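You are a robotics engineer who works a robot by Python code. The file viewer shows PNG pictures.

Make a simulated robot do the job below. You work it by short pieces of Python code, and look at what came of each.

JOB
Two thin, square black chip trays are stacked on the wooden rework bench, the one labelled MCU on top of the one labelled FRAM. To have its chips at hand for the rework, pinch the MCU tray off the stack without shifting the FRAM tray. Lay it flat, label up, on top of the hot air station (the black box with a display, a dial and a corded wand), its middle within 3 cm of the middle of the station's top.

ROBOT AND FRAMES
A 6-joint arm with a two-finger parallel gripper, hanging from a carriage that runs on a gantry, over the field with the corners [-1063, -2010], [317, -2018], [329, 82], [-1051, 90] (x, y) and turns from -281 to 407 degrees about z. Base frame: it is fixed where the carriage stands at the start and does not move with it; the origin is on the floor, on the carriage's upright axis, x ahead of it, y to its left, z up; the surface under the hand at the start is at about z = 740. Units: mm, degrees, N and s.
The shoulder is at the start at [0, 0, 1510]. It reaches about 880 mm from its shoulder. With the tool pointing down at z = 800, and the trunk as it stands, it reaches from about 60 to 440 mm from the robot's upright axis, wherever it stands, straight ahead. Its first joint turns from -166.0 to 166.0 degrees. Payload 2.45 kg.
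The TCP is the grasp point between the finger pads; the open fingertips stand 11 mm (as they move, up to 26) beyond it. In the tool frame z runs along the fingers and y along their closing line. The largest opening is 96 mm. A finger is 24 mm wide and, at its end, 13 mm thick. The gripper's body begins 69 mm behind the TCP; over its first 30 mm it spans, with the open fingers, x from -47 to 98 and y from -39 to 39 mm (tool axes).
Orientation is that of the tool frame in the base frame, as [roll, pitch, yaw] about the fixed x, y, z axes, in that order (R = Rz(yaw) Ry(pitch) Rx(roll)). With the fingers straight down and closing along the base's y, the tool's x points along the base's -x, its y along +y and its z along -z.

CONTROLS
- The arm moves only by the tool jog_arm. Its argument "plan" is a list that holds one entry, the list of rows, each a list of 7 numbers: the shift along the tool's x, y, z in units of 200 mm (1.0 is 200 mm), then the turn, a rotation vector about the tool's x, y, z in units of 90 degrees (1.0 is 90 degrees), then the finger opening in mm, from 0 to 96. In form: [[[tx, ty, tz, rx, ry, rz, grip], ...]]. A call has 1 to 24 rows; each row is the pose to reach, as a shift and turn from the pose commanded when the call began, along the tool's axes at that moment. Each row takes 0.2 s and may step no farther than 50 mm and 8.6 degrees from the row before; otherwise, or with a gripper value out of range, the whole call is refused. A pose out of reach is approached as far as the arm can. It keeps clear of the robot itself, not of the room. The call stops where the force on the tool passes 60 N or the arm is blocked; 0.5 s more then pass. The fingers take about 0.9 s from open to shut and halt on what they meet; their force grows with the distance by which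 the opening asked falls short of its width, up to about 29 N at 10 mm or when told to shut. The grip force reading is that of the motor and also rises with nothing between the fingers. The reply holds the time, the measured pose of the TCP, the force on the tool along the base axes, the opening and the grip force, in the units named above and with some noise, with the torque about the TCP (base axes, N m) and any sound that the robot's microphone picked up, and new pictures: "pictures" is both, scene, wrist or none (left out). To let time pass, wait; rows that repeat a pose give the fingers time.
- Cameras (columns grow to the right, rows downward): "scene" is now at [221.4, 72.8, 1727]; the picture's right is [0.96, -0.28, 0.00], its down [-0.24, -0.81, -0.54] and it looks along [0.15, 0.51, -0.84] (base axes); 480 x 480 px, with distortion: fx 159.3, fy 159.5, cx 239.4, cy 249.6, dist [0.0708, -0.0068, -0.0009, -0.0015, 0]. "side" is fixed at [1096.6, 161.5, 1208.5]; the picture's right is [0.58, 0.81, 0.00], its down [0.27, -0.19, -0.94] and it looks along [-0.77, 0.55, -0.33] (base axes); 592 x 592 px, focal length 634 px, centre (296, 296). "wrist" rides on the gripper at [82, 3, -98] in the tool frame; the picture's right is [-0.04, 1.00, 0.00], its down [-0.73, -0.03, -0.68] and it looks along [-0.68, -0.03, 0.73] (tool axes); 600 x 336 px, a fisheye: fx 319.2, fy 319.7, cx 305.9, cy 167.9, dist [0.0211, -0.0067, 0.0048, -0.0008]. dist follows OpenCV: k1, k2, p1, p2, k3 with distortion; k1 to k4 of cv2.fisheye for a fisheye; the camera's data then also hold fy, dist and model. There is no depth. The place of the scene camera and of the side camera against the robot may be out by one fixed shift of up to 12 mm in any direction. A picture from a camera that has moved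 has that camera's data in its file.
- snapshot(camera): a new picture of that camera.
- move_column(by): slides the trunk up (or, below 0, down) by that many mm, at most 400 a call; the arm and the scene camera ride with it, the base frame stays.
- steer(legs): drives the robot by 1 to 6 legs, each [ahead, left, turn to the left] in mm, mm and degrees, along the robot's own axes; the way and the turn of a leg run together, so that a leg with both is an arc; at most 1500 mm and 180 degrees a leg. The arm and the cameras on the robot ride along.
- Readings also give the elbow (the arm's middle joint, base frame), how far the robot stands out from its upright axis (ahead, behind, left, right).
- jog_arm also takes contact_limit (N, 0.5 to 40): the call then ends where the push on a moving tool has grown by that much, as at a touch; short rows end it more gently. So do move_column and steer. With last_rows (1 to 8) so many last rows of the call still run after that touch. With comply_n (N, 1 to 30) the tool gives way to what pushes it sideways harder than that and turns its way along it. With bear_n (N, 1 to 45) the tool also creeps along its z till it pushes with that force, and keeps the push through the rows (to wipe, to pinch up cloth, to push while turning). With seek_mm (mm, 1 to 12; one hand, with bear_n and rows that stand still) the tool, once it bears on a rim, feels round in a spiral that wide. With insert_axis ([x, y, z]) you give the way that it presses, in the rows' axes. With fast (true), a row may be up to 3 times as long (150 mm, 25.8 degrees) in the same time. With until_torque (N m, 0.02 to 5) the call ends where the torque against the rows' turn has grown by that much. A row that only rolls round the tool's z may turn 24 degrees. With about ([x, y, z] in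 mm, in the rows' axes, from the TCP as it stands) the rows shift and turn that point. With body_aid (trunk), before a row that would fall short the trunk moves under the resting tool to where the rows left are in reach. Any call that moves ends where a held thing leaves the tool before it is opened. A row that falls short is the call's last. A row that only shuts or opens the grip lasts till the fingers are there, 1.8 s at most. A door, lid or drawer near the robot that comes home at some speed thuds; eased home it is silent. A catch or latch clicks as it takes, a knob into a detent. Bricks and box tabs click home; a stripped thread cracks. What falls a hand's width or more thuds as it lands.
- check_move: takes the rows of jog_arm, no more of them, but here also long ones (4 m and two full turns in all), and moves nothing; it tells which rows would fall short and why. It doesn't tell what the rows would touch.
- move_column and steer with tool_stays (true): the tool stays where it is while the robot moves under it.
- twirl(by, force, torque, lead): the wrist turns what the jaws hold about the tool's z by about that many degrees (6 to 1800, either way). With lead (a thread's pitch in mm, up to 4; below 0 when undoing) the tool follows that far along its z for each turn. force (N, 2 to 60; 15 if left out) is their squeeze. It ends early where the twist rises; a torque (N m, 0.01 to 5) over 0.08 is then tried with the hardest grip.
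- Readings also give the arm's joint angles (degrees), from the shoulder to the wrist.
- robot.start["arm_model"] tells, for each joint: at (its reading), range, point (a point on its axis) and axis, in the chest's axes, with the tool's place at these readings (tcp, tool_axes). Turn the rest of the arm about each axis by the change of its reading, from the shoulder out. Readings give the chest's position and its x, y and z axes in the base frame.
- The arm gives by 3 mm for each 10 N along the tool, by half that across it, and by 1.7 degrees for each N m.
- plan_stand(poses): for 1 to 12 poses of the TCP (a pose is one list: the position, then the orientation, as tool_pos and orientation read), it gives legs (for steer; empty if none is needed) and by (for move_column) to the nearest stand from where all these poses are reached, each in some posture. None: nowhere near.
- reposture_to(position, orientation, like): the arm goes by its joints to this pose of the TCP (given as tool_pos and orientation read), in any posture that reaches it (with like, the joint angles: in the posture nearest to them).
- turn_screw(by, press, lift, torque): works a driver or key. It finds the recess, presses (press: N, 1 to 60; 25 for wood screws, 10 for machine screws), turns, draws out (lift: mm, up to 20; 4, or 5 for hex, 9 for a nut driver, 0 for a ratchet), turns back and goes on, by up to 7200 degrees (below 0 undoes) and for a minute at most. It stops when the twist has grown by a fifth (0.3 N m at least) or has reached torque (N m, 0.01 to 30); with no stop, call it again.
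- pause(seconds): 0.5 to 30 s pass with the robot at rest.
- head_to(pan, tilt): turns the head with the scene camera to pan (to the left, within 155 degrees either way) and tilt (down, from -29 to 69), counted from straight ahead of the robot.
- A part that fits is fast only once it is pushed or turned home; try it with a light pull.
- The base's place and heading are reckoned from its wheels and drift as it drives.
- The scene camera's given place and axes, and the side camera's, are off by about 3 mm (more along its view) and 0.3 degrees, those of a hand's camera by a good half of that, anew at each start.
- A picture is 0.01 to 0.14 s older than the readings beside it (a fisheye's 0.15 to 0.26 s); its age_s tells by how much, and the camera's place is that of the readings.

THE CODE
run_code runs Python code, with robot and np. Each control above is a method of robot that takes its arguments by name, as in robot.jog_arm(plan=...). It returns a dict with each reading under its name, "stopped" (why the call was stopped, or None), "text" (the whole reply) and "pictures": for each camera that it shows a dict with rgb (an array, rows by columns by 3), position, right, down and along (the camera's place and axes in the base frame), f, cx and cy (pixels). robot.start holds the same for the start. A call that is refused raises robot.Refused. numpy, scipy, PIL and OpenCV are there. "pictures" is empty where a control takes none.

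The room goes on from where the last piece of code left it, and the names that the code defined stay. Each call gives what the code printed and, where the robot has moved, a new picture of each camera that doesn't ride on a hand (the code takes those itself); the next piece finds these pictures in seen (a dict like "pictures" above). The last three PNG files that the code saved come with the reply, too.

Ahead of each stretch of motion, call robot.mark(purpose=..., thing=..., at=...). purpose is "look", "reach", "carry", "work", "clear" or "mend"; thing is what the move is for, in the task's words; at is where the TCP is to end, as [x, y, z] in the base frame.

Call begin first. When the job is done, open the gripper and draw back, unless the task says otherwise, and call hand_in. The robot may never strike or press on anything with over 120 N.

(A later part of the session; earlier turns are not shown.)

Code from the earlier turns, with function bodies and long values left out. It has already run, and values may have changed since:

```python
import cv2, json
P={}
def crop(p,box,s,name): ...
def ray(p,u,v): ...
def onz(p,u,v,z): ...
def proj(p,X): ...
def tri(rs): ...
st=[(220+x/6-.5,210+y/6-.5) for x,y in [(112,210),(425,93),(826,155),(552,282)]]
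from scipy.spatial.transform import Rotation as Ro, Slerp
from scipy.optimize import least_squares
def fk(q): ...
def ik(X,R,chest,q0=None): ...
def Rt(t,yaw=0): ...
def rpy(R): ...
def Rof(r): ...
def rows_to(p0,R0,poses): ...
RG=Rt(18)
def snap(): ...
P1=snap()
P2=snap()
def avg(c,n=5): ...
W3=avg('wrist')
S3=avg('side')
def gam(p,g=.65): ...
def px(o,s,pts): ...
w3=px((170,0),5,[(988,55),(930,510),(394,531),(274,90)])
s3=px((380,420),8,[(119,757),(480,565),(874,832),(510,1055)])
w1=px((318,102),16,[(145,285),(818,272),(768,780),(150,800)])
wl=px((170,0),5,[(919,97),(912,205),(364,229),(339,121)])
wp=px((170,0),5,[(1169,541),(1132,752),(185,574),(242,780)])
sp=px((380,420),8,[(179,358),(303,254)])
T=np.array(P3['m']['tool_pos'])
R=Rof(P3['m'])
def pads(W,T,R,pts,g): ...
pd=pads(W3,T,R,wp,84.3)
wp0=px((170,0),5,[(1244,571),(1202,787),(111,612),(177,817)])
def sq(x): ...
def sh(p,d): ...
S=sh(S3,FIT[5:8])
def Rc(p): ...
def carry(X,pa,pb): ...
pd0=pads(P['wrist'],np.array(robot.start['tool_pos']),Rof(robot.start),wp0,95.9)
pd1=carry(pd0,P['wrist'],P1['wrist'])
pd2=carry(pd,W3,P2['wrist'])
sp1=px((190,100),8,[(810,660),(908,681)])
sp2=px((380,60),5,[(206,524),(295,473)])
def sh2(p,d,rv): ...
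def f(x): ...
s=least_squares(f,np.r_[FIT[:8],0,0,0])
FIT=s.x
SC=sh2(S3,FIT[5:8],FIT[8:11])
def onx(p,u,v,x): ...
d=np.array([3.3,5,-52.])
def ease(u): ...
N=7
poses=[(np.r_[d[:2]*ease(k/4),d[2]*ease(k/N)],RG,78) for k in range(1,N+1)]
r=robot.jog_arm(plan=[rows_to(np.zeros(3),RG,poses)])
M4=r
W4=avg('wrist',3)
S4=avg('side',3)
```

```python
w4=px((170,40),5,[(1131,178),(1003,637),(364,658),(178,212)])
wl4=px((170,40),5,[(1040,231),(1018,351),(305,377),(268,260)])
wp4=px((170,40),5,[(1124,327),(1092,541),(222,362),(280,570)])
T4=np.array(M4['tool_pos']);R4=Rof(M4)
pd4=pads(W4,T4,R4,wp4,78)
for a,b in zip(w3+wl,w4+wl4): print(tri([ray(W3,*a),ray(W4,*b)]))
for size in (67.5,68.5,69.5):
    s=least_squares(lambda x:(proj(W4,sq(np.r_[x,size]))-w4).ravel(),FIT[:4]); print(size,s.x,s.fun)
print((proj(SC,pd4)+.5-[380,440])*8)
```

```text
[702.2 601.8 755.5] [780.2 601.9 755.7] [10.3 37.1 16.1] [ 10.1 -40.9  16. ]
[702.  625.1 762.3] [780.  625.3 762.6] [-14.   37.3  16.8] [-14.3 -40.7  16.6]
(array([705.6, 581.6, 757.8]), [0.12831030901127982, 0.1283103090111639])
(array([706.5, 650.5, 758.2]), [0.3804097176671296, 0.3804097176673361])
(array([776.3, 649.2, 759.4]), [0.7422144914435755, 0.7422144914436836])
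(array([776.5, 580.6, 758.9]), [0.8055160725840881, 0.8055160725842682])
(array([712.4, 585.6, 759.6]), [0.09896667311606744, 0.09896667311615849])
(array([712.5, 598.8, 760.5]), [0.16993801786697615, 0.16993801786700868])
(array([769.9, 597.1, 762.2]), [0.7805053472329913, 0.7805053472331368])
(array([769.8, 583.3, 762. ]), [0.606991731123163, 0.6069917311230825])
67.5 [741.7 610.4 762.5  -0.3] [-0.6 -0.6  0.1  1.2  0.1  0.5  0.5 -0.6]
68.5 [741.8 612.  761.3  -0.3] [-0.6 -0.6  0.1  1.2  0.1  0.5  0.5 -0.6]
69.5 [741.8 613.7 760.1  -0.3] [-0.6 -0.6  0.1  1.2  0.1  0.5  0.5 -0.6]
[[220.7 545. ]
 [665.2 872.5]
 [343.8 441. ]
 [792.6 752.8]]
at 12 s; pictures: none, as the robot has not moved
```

```python
d=np.array([.7,0,-1.1])
poses=[(d,RG,g) for g in (74,70,66,60,60)]
r=robot.jog_arm(plan=[rows_to(np.zeros(3),RG,poses)]); print(r['text']); M5=r
W5=avg('wrist',3);S5=avg('side',3);N5=avg('scene',3)
crop(gam(W5),(170,30,450,200),5,'a.png')
crop(gam(S5),(380,440,510,580),8,'b.png')
crop(gam(N5),(85,175,180,260),12,'c.png')
```

```text
clock: 13.5
tool_pos: [741.8, 605.4, 773.6]
orientation: [180.0, 17.8, -90.0]
force: [-1.0, -0.1, -0.4]
mean force: [-0.11, -0.01, 0.13]
wrist_torque: [0.02, -0.04, -0.03]
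gripper_width: 69.9
grasp_force: 27.3
joint angles: [-47.4, 58.3, 0.0, 28.7, 12.4, -74.1, -44.6]
elbow: [538.1, 315.9, 1036.1]
joints allow a turn about the tool's z of: [210.0, -120.0]
trunk travel left (down, up): [-144.0, 458.0]
robot x, y, heading: [322.6, 83.0, -0.0]
stands out: [477.0, 97.0, 546.0, 97.0]
chest position: [320.4, 81.5, 1191.0]
chest axes: [[1.0, 0.0, 0.0], [0.0, 1.0, 0.0], [0.0, 0.0, 1.0]]
head pan, tilt: [73.6, 57.5]
wrist [array([736.8, 498.3, 841. ]), array([736.8, 498.3, 841. ]), array([736.8, 498.3, 841. ])]
side [array([1096.6,  161.5, 1208.5]), array([1096.6,  161.5, 1208.5]), array([1096.6,  161.5, 1208.5])]
scene [array([ 541.9,  153.4, 1408.2]), array([ 541.9,  153.4, 1408.2]), array([ 541.9,  153.4, 1408.2])]
at 14 s; pictures: scene, side, a.png, b.png, c.png
```

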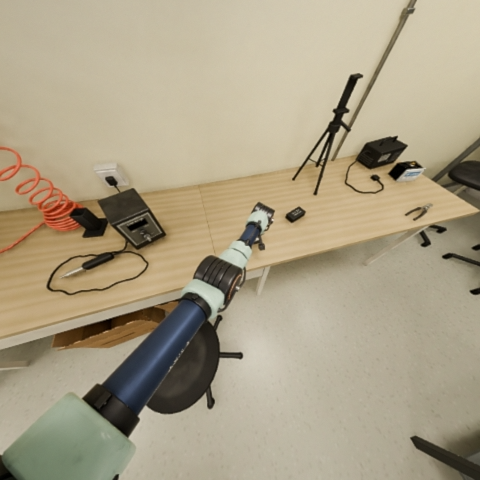

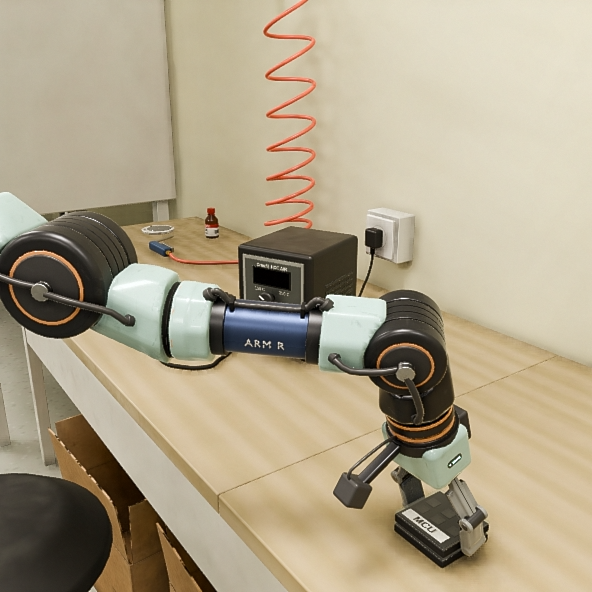

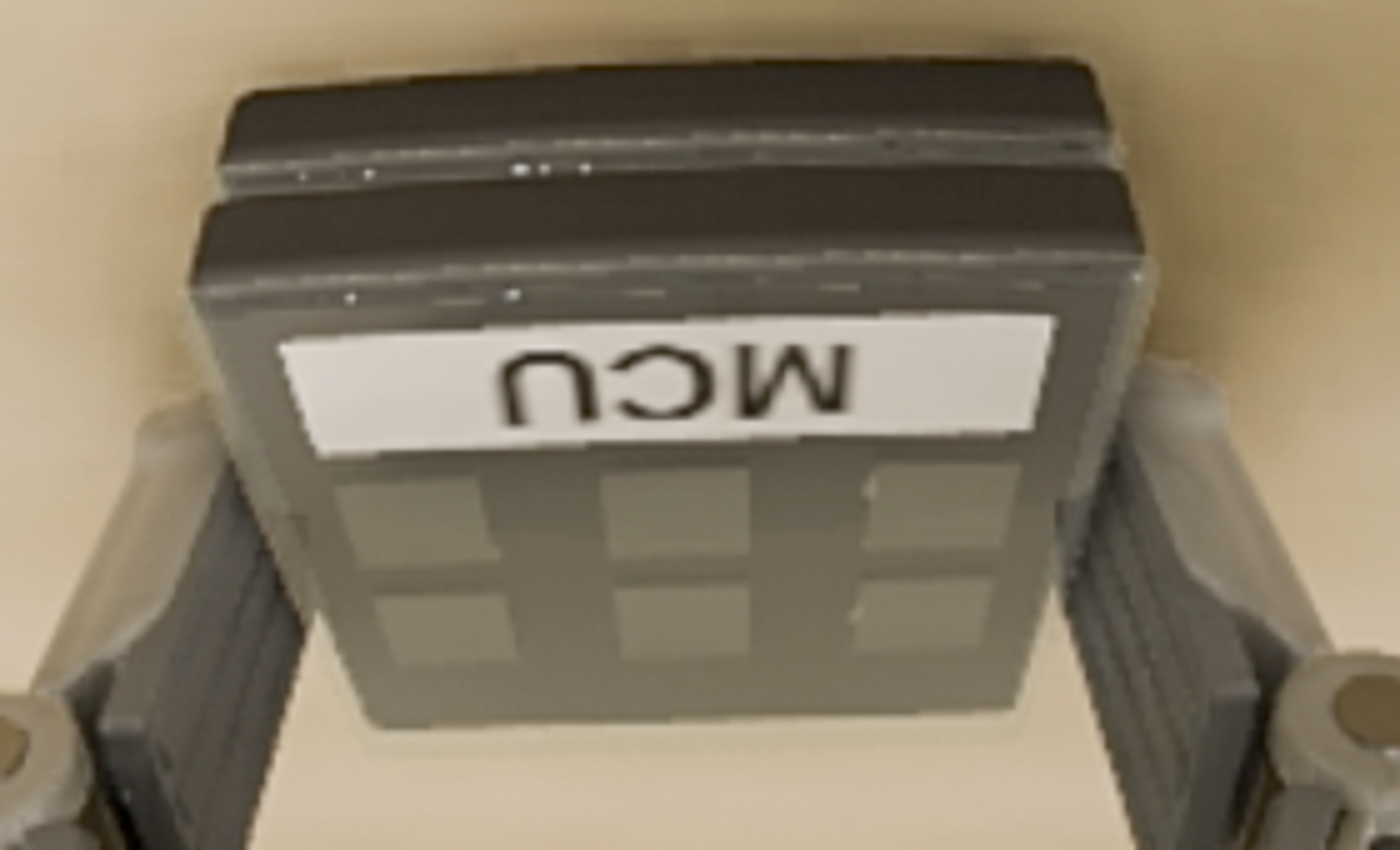

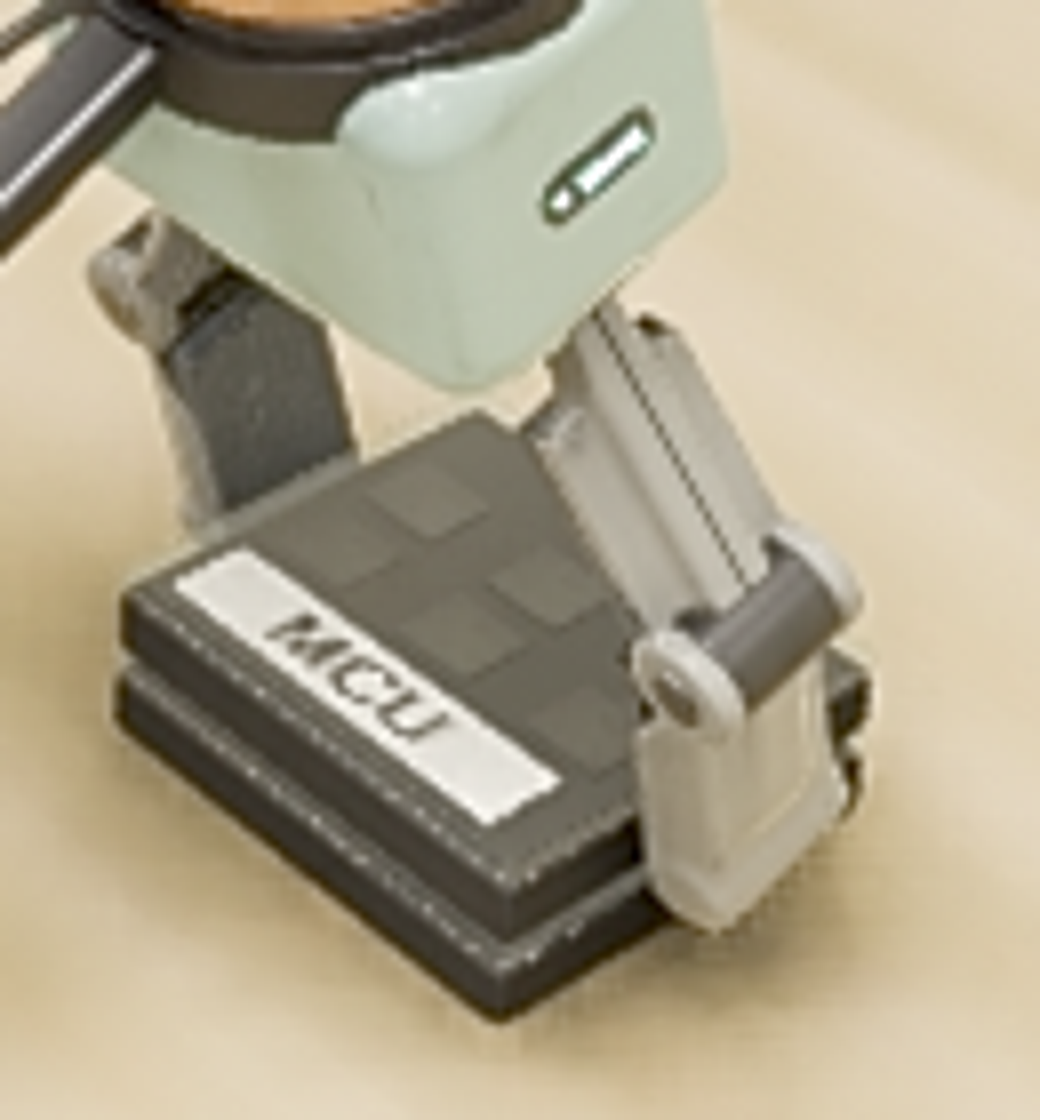

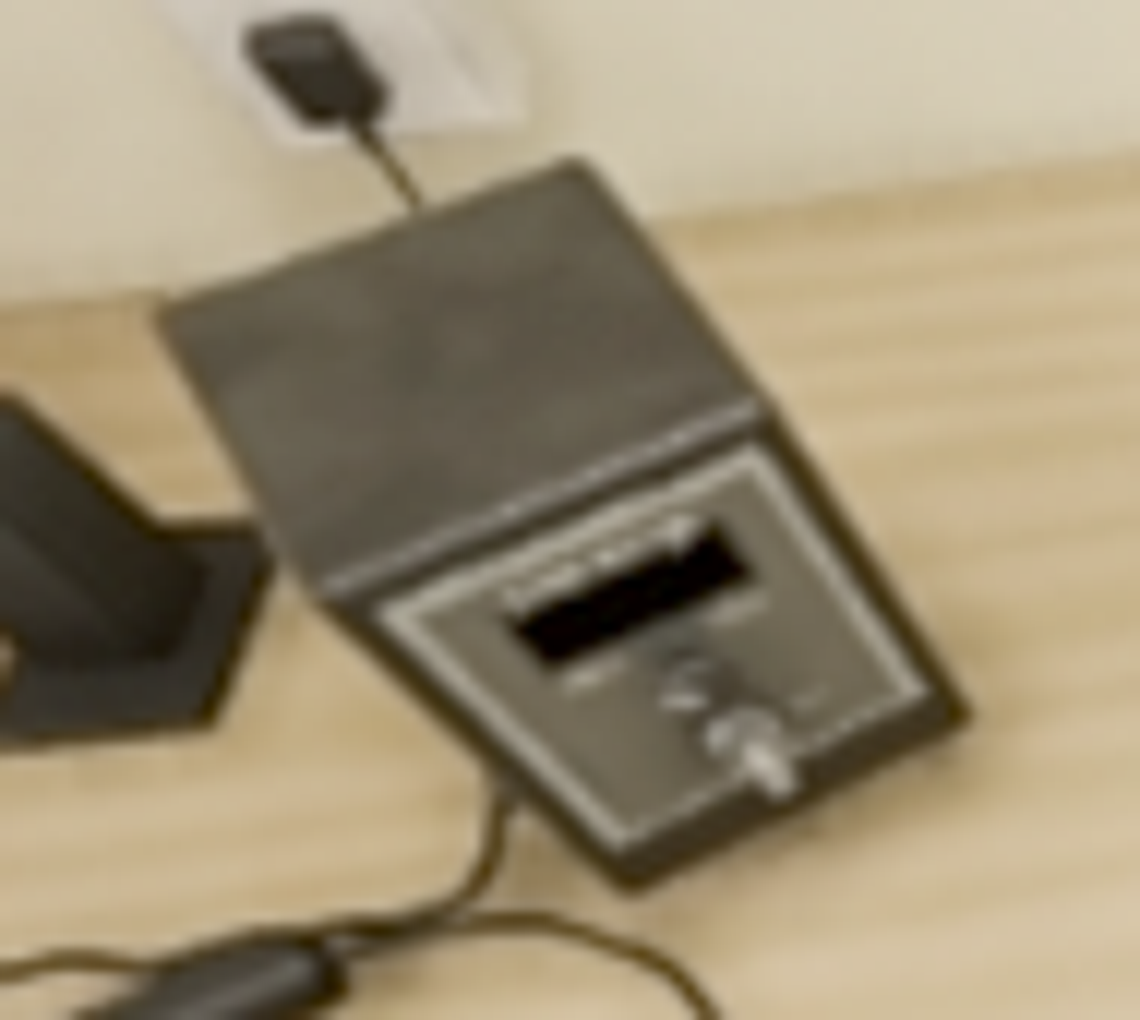

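```python
n5=px((85,175),12,[(313,598),(148,310),(580,150),(772,403)])
for a,b in zip(n5,st): print(tri([ray(N5,*a),ray(SC,*b)]))
for z in (925,930,935): print(z,np.mean([onz(N5,*a,z) for a in n5],0),np.mean([onz(SC,*a,z) for a in st],0))
robot.mark(purpose='carry',thing='MCU tray',at=[228,790,955])
poses=[(np.array([0,0,z]),RG,60) for z in (2,7,16,28,40)]
r=robot.jog_arm(plan=[rows_to(np.zeros(3),RG,poses)]); print(r['text']); M6=r
W6=avg('wrist',3);S6=avg('side',3)
crop(gam(W6),(170,0,450,200),5,'a.png')
crop(gam(S6),(380,440,510,580),8,'b.png')
```

```text
(array([193.7, 691. , 929.7]), [0.44718259910677793, 0.44718259910685115])
(array([131.3, 841.8, 931.4]), [0.7564693991165043, 0.7564693991165725])
(array([262.9, 897.4, 931. ]), [0.6024364533944165, 0.6024364533943717])
(array([326.4, 747.2, 929.5]), [1.0750568886950997, 1.0750568886949454])
925 [225.  801.1 925. ] [210.3 807.8 925. ]
930 [228.3 794.4 930. ] [226.3 796.3 930. ]
935 [231.6 787.7 935. ] [242.3 784.9 935. ]
clock: 15.0
tool_pos: [741.7, 607.4, 813.5]
orientation: [180.0, 17.8, -90.0]
force: [-0.9, 0.5, -0.9]
wrist_torque: [-0.03, 0.04, 0.02]
gripper_width: 69.9
grasp_force: 28.2
joint angles: [-47.4, 56.8, 0.0, 39.3, 12.0, -83.0, -42.6]
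elbow: [530.5, 314.0, 1027.2]
joints allow a turn about the tool's z of: [210.0, -130.0]
trunk travel left (down, up): [-144.0, 458.0]
robot x, y, heading: [322.6, 83.0, -0.0]
stands out: [477.0, 97.0, 546.0, 97.0]
chest position: [320.4, 81.5, 1190.9]
chest axes: [[1.0, 0.0, 0.0001], [0.0, 1.0, 0.0], [-0.0001, 0.0, 1.0]]
head pan, tilt: [73.6, 57.5]
wrist [array([737.7, 499.7, 881.8]), array([737.7, 499.7, 881.8]), array([737.7, 499.7, 881.8])]
side [array([1096.6,  161.5, 1208.5]), array([1096.6,  161.5, 1208.5]), array([1096.6,  161.5, 1208.5])]
at 15 s; pictures: scene, side, a.png, b.png
```

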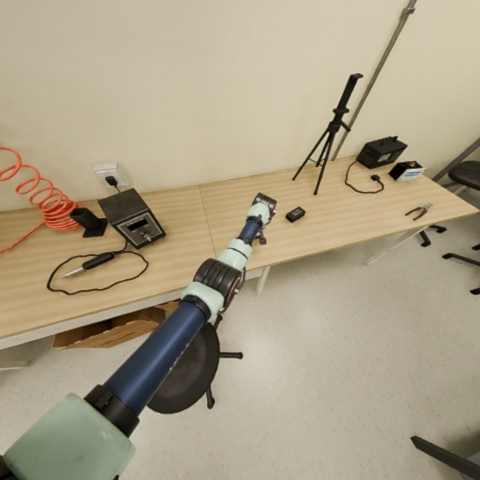

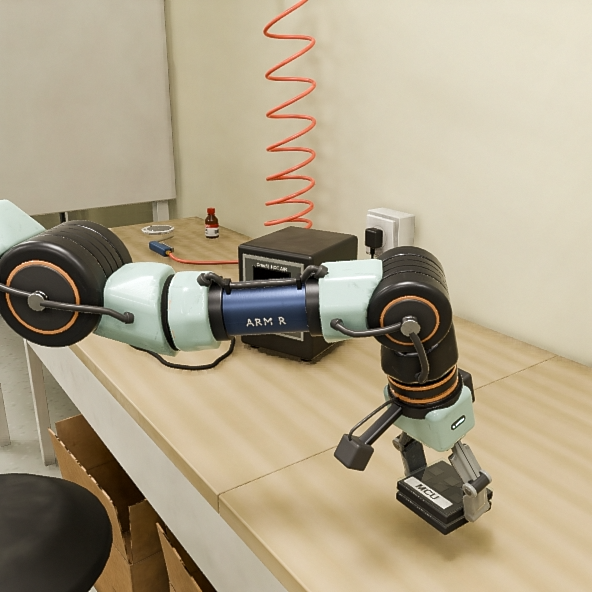

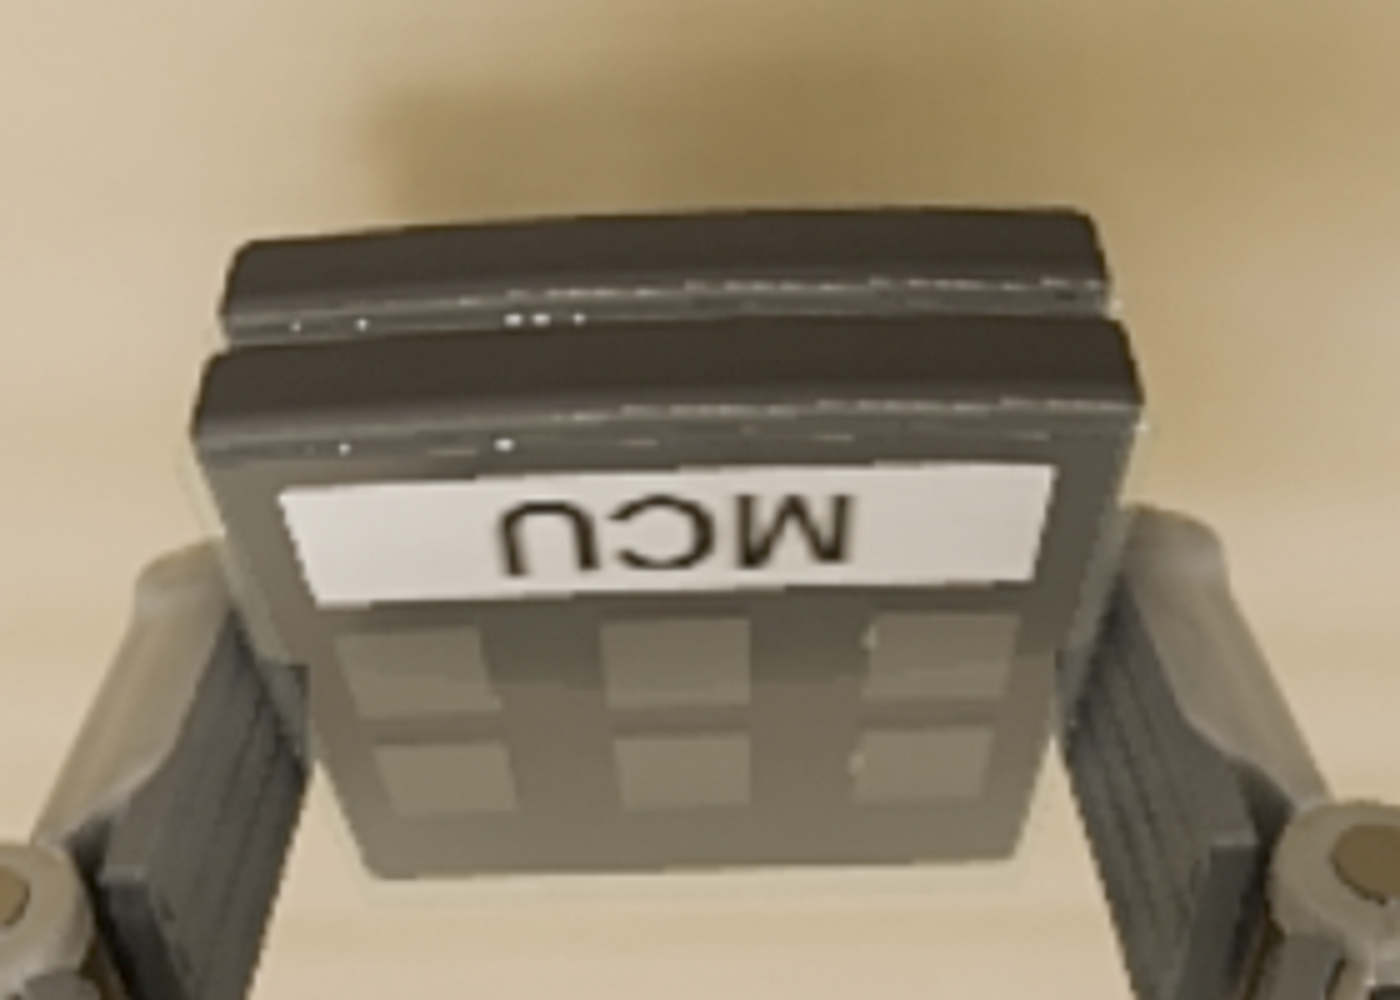

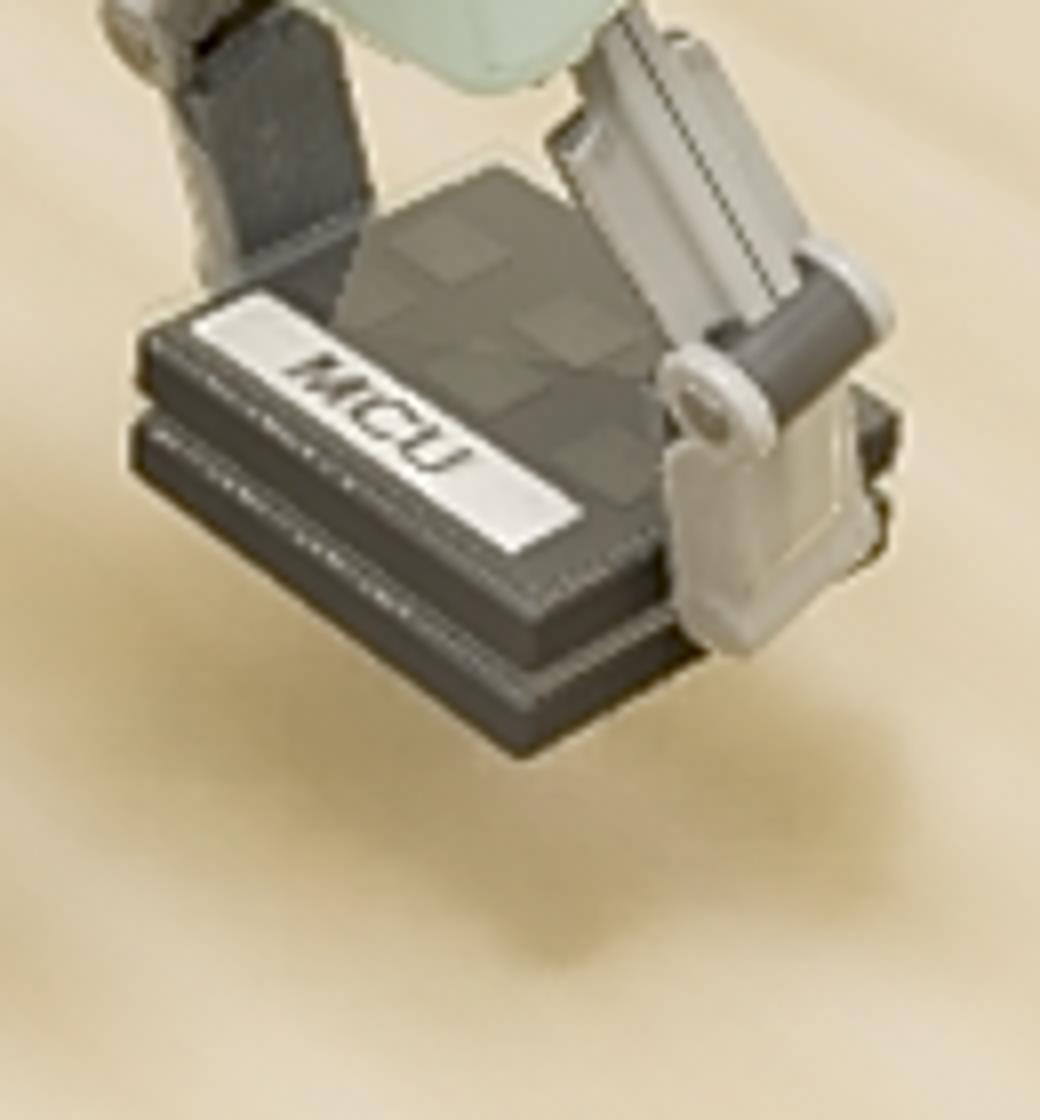

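```python
robot.mark(purpose='mend',thing='FRAM tray',at=[741,606,773.5])
poses=[(np.array([0,0,-z]),RG,60) for z in (6,17,28,35,38,39.5)]
r=robot.jog_arm(plan=[rows_to(np.zeros(3),RG,poses)]); print(r['text']); M7=r
W7=avg('wrist',3);S7=avg('side',3)
crop(gam(W7),(170,30,450,200),5,'a.png')
crop(gam(S7),(380,440,510,580),8,'b.png')
crop(gam(S6),(440,480,500,540),16,'c.png')
def shift(a,b,box):
    A=cv2.cvtColor(a['rgb'],cv2.COLOR_RGB2GRAY).astype(np.float32);B=cv2.cvtColor(b['rgb'],cv2.COLOR_RGB2GRAY).astype(np.float32)
    x0,y0,x1,y1=box
    M=np.array([[1,0,x0],[0,1,y0]],np.float32)
    cc,M=cv2.findTransformECC(A[y0:y1,x0:x1],B,M,cv2.MOTION_TRANSLATION,(3,200,1e-6),None,3)
    return round(cc,3),round(float(M[0,2]-x0),2),round(float(M[1,2]-y0),2)
print(shift(S3,S5,(388,510,452,572)),shift(S3,S7,(388,510,452,572)),shift(W5,W7,(200,30,410,180)))
```

```text
clock: 16.3
tool_pos: [743.8, 607.5, 774.0]
orientation: [180.0, 17.8, -90.0]
force: [-0.1, -0.2, -1.0]
wrist_torque: [-0.01, 0.03, 0.03]
gripper_width: 69.9
grasp_force: 27.5
joint angles: [-47.4, 58.8, 0.0, 27.9, 12.5, -73.8, -44.6]
elbow: [537.9, 316.5, 1038.2]
joints allow a turn about the tool's z of: [210.0, -120.0]
trunk travel left (down, up): [-144.0, 458.0]
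robot x, y, heading: [322.6, 83.0, -0.0]
stands out: [478.0, 97.0, 547.0, 97.0]
chest position: [320.5, 81.6, 1191.0]
chest axes: [[1.0, 0.0, 0.0001], [0.0, 1.0, 0.0001], [-0.0001, -0.0001, 1.0]]
head pan, tilt: [73.6, 57.5]
wrist [array([737.9, 499. , 841.7]), array([737.9, 499. , 841.7]), array([737.9, 499. , 841.7])]
side [array([1096.6,  161.5, 1208.5]), array([1096.6,  161.5, 1208.5]), array([1096.6,  161.5, 1208.5])]
(0.995, -0.21, -0.03) (0.99, 0.85, -1.2) (0.996, 0.01, -0.12)
at 16 s; pictures: scene, side, a.png, b.png, c.png
```

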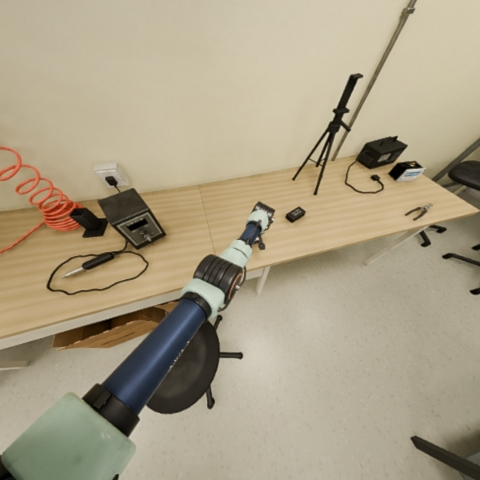

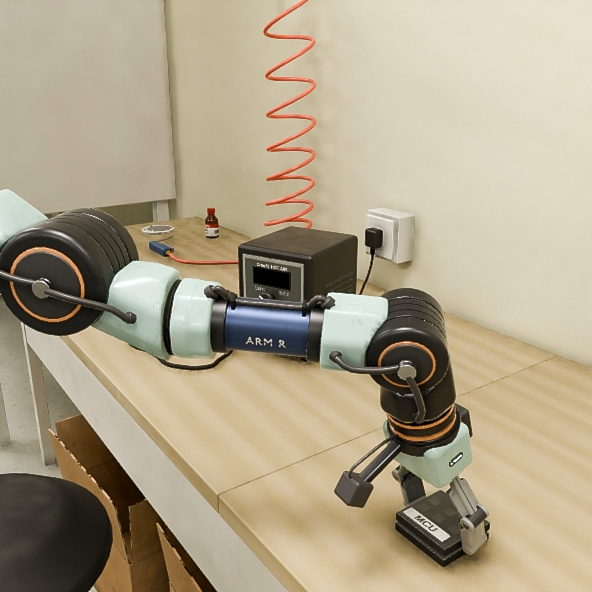

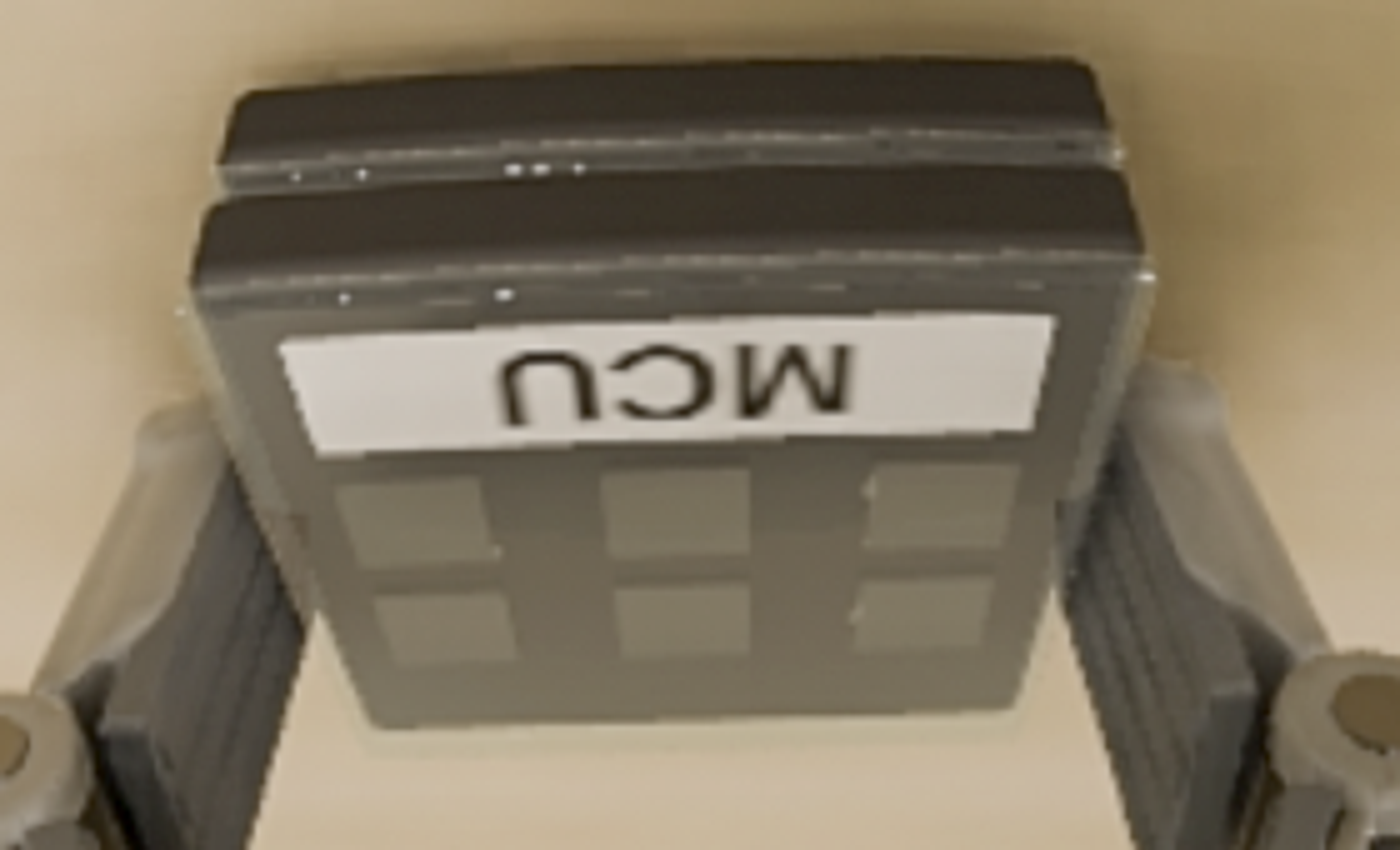

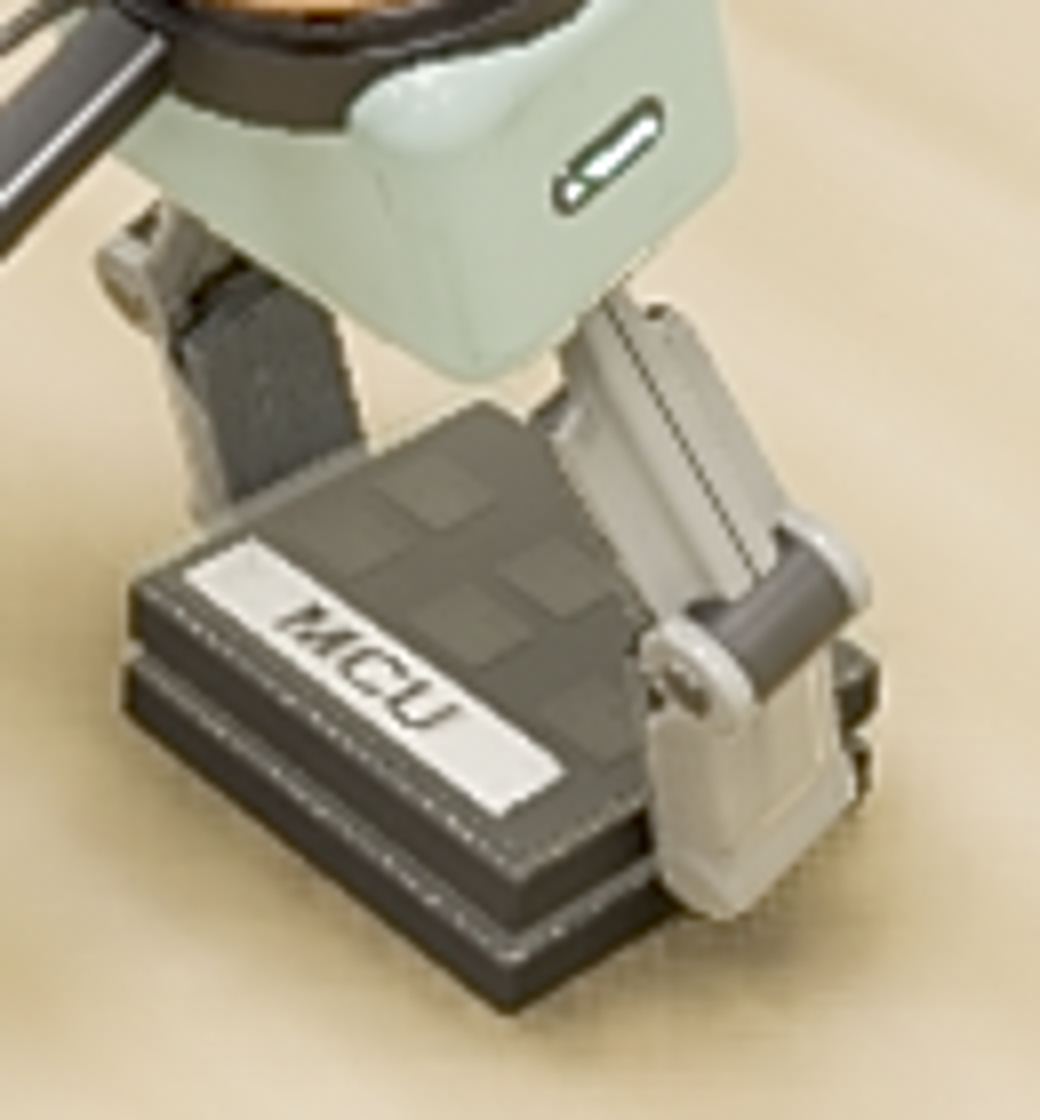

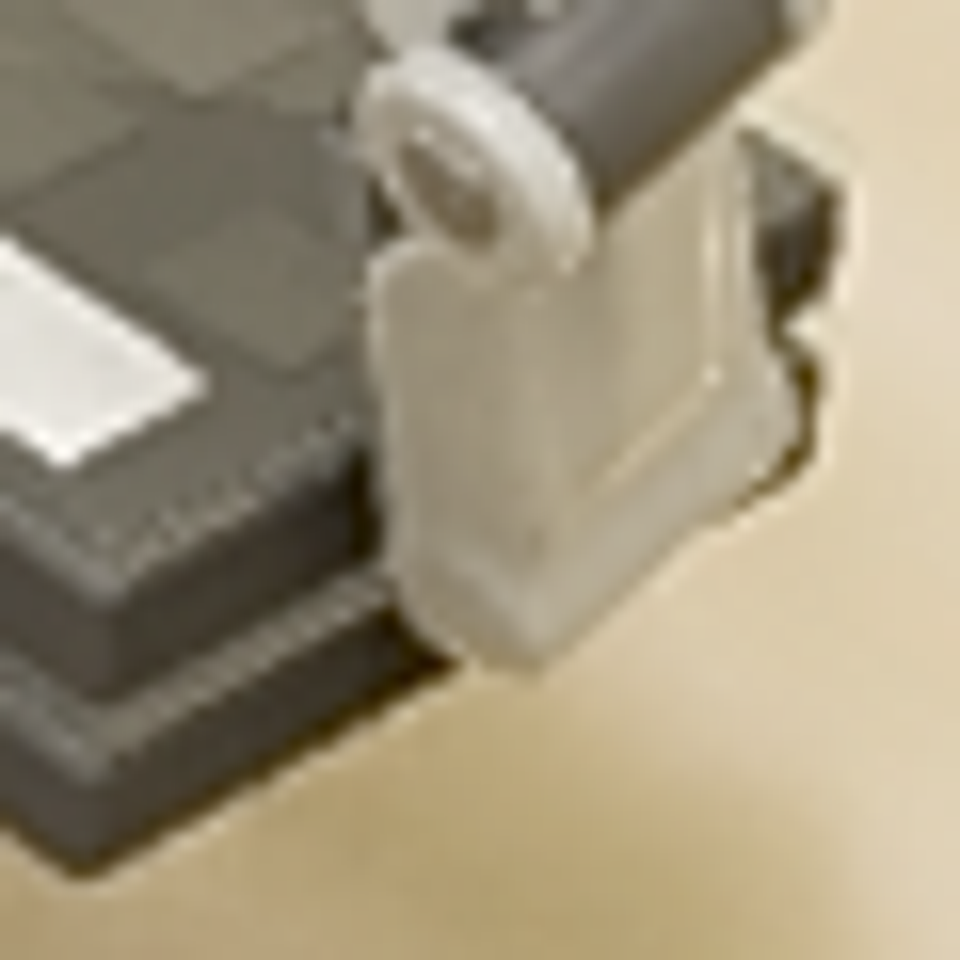

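```python
u3=px((90,150),3,[(1037,80),(995,208),(258,105),(315,228)])
u7=px((170,30),5,[(1215,692),(1215,692),(143,724),(143,724)])
u4=px((170,40),5,[(1279,663),(1279,663),(80,697),(80,697)])
cam=np.array([81.5,3,-98])
def TR(W):
    Rr=Rc(W)@Rc(W3).T@R
    return W['position']-Rr@cam,Rr
print('84');pads(W3,*TR(W3),wp,84.3);pads(W3,*TR(W3),u3,84.3)
print('78');pads(W4,*TR(W4),wp4,77.8);pads(W4,*TR(W4),u4,77.8)
print('70');pads(W7,*TR(W7),u7,69.9)
w7=px((170,30),5,[(1147,256),(1016,711),(374,731),(187,292)])
for size in (69,70):
    s=least_squares(lambda x:(proj(W7,sq(np.r_[x,size]))-w7).ravel(),FIT[:4]); print(size,s.x,s.fun)
C=sq(np.r_[s.x,70]);m=(C[0]+C[3])/2
for dz in (0,7,8,9,10,11,12,13,18,19,20,21): print(dz,(proj(W7,m-[0,0,dz])[0]+.5-[170,30])*5)
print(TR(W7),TR(W5))
# side view: depths on the +x face of the lifted stack
for a in px((440,480),16,[(115,600),(105,705),(92,780),(80,880),(365,440),(375,545),(400,603),(385,590),(400,625)]): print(onx(SC,*a,776.3))
```

```text
84
[695.3 596.4 808.8] [779.6 596.3 808.7] [10.2 41.3 14.7] [ 10.3 -43.   14.7]
[695.3 618.7 815.8] [779.6 618.8 815.8] [-13.2  41.3  14.9] [-13.3 -43.   14.9]
[695.1 581.2 849.5] [779.4 581.4 849.8] [ 12.1  41.5 -28.7] [ 11.9 -42.8 -28.9]
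[695.  602.  856.3] [779.3 602.2 856.7] [ -9.8  41.6 -28.8] [-10.  -42.7 -29.1]
78
[702.3 601.5 755.7] [780.1 601.6 755.9] [10.4 37.7 16.7] [ 10.2 -40.1  16.5]
[702.1 624.8 762.5] [779.9 625.  762.8] [-13.9  37.9  17.4] [-14.1 -39.8  17.2]
[701.7 586.  796.8] [779.5 585.9 796.8] [ 12.6  38.3 -27.2] [ 12.6 -39.4 -27.2]
[701.7 586.  796.8] [779.5 585.9 796.8] [ 12.6  38.3 -27.2] [ 12.6 -39.4 -27.2]
70
[706.5 586.8 793.3] [776.4 586.7 793.3] [ 12.7  34.5 -25.2] [ 12.6 -35.4 -25.2]
[706.5 586.8 793.3] [776.4 586.7 793.3] [ 12.7  34.5 -25.2] [ 12.6 -35.4 -25.2]
69 [741.7 613.8 761.5  -0.1] [-0.5 -0.5 -0.   1.   0.2  0.7  0.4 -0.6]
70 [741.7 615.4 760.4  -0.1] [-0.5 -0.5 -0.   1.   0.2  0.7  0.4 -0.6]
0 [662.  259.4]
7 [661.6 193.1]
8 [661.6 184.1]
9 [661.5 175.2]
10 [661.5 166.4]
11 [661.4 157.7]
12 [661.4 149.1]
13 [661.4 140.6]
18 [661.2  99.6]
19 [661.1  91.7]
20 [661.1  83.9]
21 [661.   76.1]
(array([741. , 606.5, 773.2]), array([[-0. , -1. ,  0. ],
       [-1. ,  0. ,  0.3],
       [-0.3,  0. , -1. ]])) (array([739.7, 605.8, 772.5]), array([[ 0. , -1. , -0. ],
       [-1. , -0. ,  0.3],
       [-0.3,  0. , -1. ]]))
[776.3 577.8 802.4]
[776.3 577.8 794.7]
[776.3 577.2 789.5]
[776.3 577.  782.2]
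[776.3 599.8 804.1]
[776.3 601.8 795.4]
[776.3 604.9 789.7]
[776.3 603.3 791.4]
[776.3 605.1 787.9]
at 16 s; pictures: none, as the robot has not moved
```

```python
d=np.array([-.8,-.6,-.8]);u=np.array([0,0,4.2])
poses=[(d,RG,60),(d,RG,60),(d,RG,70),(d,RG,77),(d,RG,77),(d+u/2,RG,77),(d+u,RG,77)]
r=robot.jog_arm(plan=[rows_to(np.zeros(3),RG,poses)]); print(r['text']); M8=r
W8=avg('wrist',3);S8=avg('side',3)
crop(gam(W8),(170,40,450,210),5,'a.png')
crop(gam(S8),(380,440,510,580),8,'b.png')
print('stack',shift(S3,S8,(388,512,452,572)),'hand',shift(S5,S8,(425,445,472,482)),'hand vs 4',shift(S4,S8,(425,445,472,482)))
```

```text
clock: 18.1
tool_pos: [742.1, 605.2, 778.6]
orientation: [180.0, 17.9, -90.0]
force: [0.9, -0.3, 0.2]
wrist_torque: [-0.02, 0.01, 0.0]
gripper_width: 77.1
grasp_force: 0.1
joint angles: [-47.4, 57.3, 0.0, 31.8, 12.3, -76.0, -44.2]
elbow: [532.6, 317.2, 1028.2]
joints allow a turn about the tool's z of: [210.0, -120.0]
trunk travel left (down, up): [-144.0, 458.0]
robot x, y, heading: [322.6, 83.0, -0.0]
stands out: [481.0, 97.0, 545.0, 97.0]
chest position: [320.4, 81.6, 1191.0]
chest axes: [[1.0, 0.0, 0.0001], [0.0, 1.0, 0.0001], [-0.0001, -0.0001, 1.0]]
head pan, tilt: [73.6, 57.5]
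wrist [array([736.7, 497.2, 846.4]), array([736.7, 497.2, 846.4]), array([736.7, 497.2, 846.4])]
side [array([1096.6,  161.5, 1208.5]), array([1096.6,  161.5, 1208.5]), array([1096.6,  161.5, 1208.5])]
stack (0.995, -0.53, -0.27) hand (0.984, -0.78, -4.1) hand vs 4 (0.987, -0.16, -1.79)
at 18 s; pictures: scene, side, a.png, b.png
```

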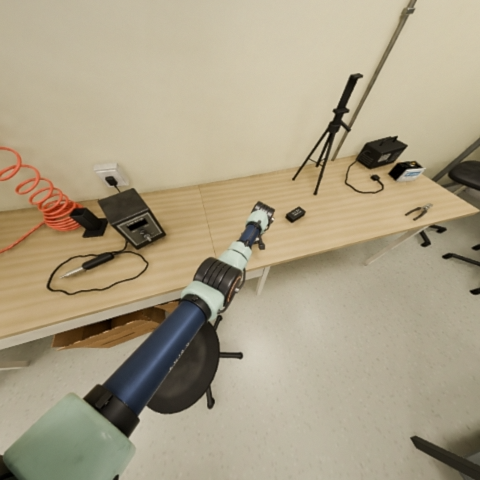

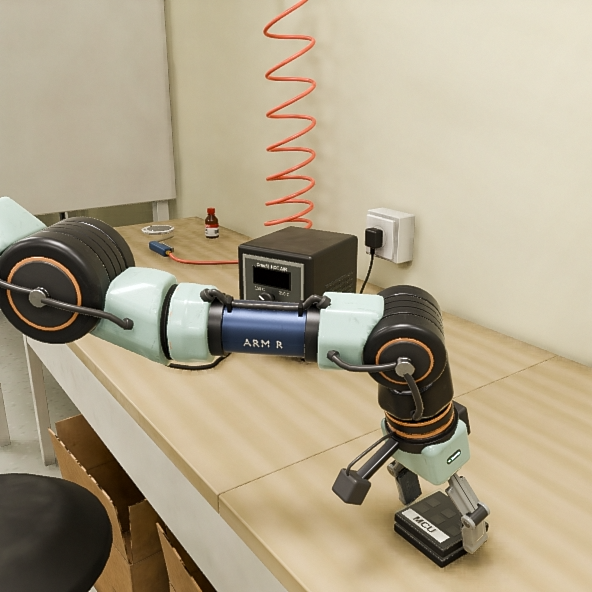

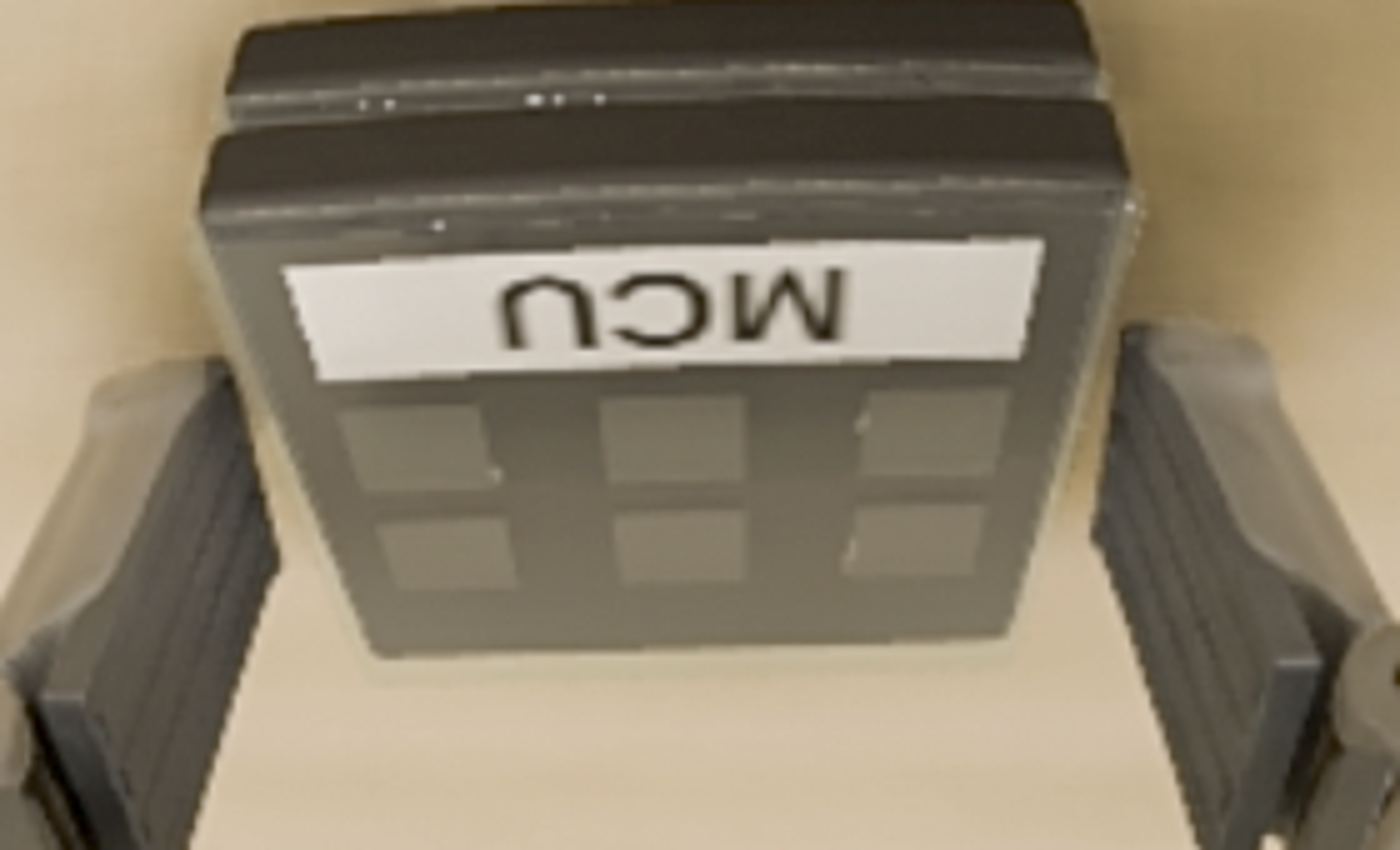

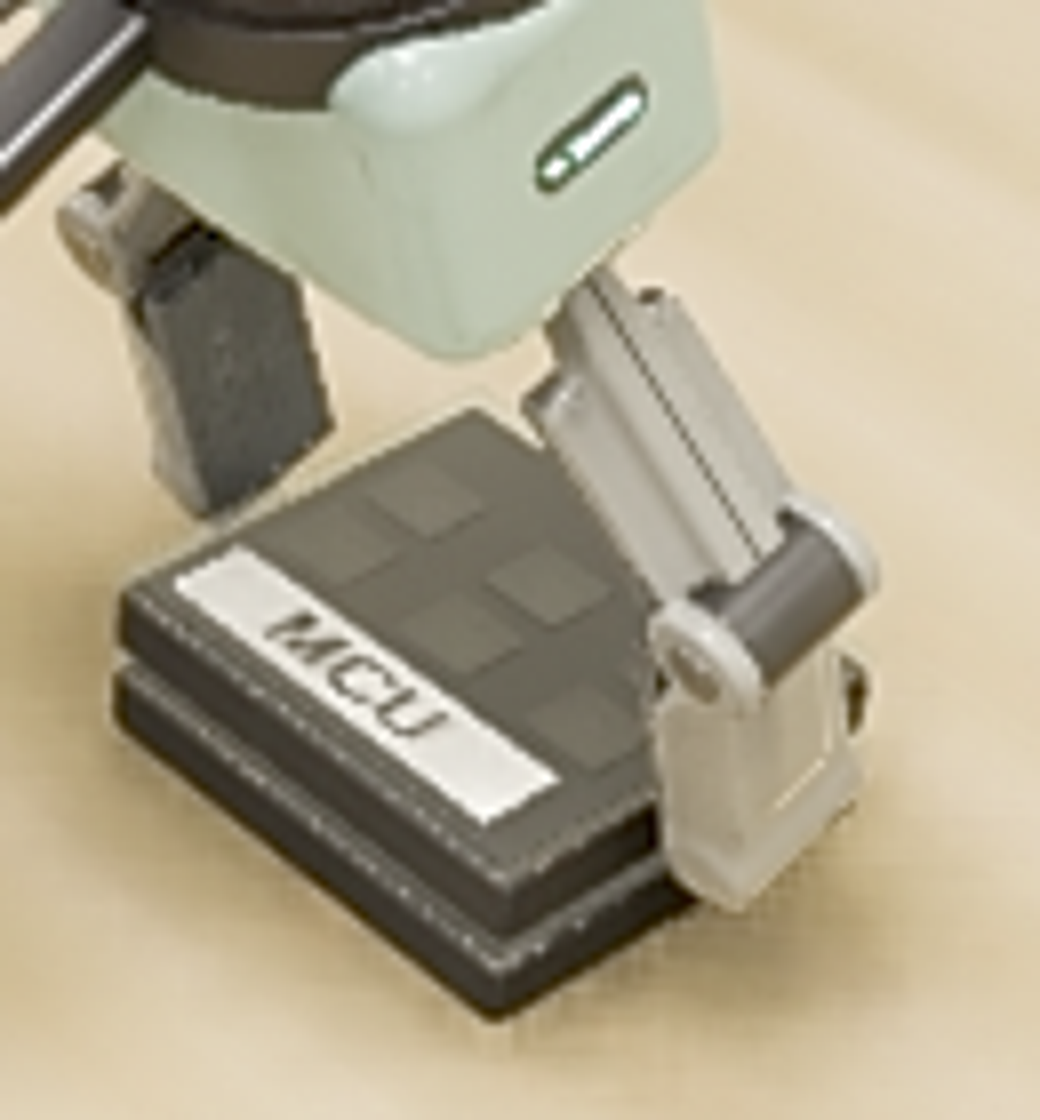

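```python
robot.mark(purpose='mend',thing='MCU tray',at=[740,608.5,777.5])
d=np.array([0,3.5,-.4])
poses=[(d,RG,g) for g in (77,73,69,60,60)]
r=robot.jog_arm(plan=[rows_to(np.zeros(3),RG,poses)]); print(r['text']); M9=r
W9=avg('wrist',1);S9=avg('side',3)
print('stack',shift(S3,S9,(388,512,452,572)),'hand',shift(S5,S9,(425,445,472,482)))
dz=W9['position'][2]-W5['position'][2]; print('dz',dz)
if 67<r['gripper_width']<72 and dz>3:
    robot.mark(purpose='carry',thing='MCU tray',at=[228,789,958])
    r=robot.jog_arm(plan=[rows_to(np.zeros(3),RG,[(np.array([0,0,z]),RG,60) for z in (2,6)])]); print(r['text']); M10=r
W10=avg('wrist',2);S10=avg('side',3)
crop(gam(W10),(170,10,450,190),5,'a.png')
crop(gam(S10),(380,440,510,580),8,'b.png')
```

```text
clock: 19.7
tool_pos: [741.1, 608.7, 777.5]
orientation: [180.0, 17.8, -90.0]
force: [-0.6, -0.5, -0.1]
mean force: [0.02, -0.06, -0.14]
wrist_torque: [0.01, 0.01, -0.04]
gripper_width: 69.6
grasp_force: 26.9
joint angles: [-47.6, 58.6, 0.0, 29.1, 12.3, -74.7, -44.2]
elbow: [535.8, 319.3, 1035.9]
joints allow a turn about the tool's z of: [210.0, -120.0]
trunk travel left (down, up): [-144.0, 458.0]
robot x, y, heading: [322.6, 83.0, -0.0]
stands out: [476.0, 97.0, 548.0, 97.0]
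chest position: [320.3, 81.5, 1191.0]
chest axes: [[1.0, 0.0, 0.0], [0.0, 1.0, 0.0], [0.0, 0.0, 1.0]]
head pan, tilt: [73.6, 57.5]
wrist [array([736.7, 501.3, 846.6])]
side [array([1096.6,  161.5, 1208.5]), array([1096.6,  161.5, 1208.5]), array([1096.6,  161.5, 1208.5])]
stack (0.995, -0.75, -0.37) hand (0.986, 1.26, -5.31)
dz 5.600000000000023
clock: 20.5
tool_pos: [740.5, 609.3, 783.2]
orientation: [180.0, 17.8, -90.0]
force: [-0.1, -1.2, -0.7]
wrist_torque: [-0.02, 0.01, 0.03]
gripper_width: 69.6
grasp_force: 26.7
joint angles: [-47.6, 58.2, 0.0, 30.8, 12.3, -75.9, -44.0]
elbow: [535.5, 316.9, 1033.2]
joints allow a turn about the tool's z of: [210.0, -120.0]
trunk travel left (down, up): [-144.0, 458.0]
robot x, y, heading: [322.6, 83.0, -0.0]
stands out: [476.0, 97.0, 548.0, 97.0]
chest position: [320.4, 81.5, 1190.9]
chest axes: [[1.0, 0.0, 0.0], [0.0, 1.0, 0.0], [0.0, 0.0, 1.0]]
head pan, tilt: [73.6, 57.5]
wrist [array([736.6, 501. , 850.3]), array([736.6, 501. , 850.3])]
side [array([1096.6,  161.5, 1208.5]), array([1096.6,  161.5, 1208.5]), array([1096.6,  161.5, 1208.5])]
at 20 s; pictures: scene, side, a.png, b.png
```

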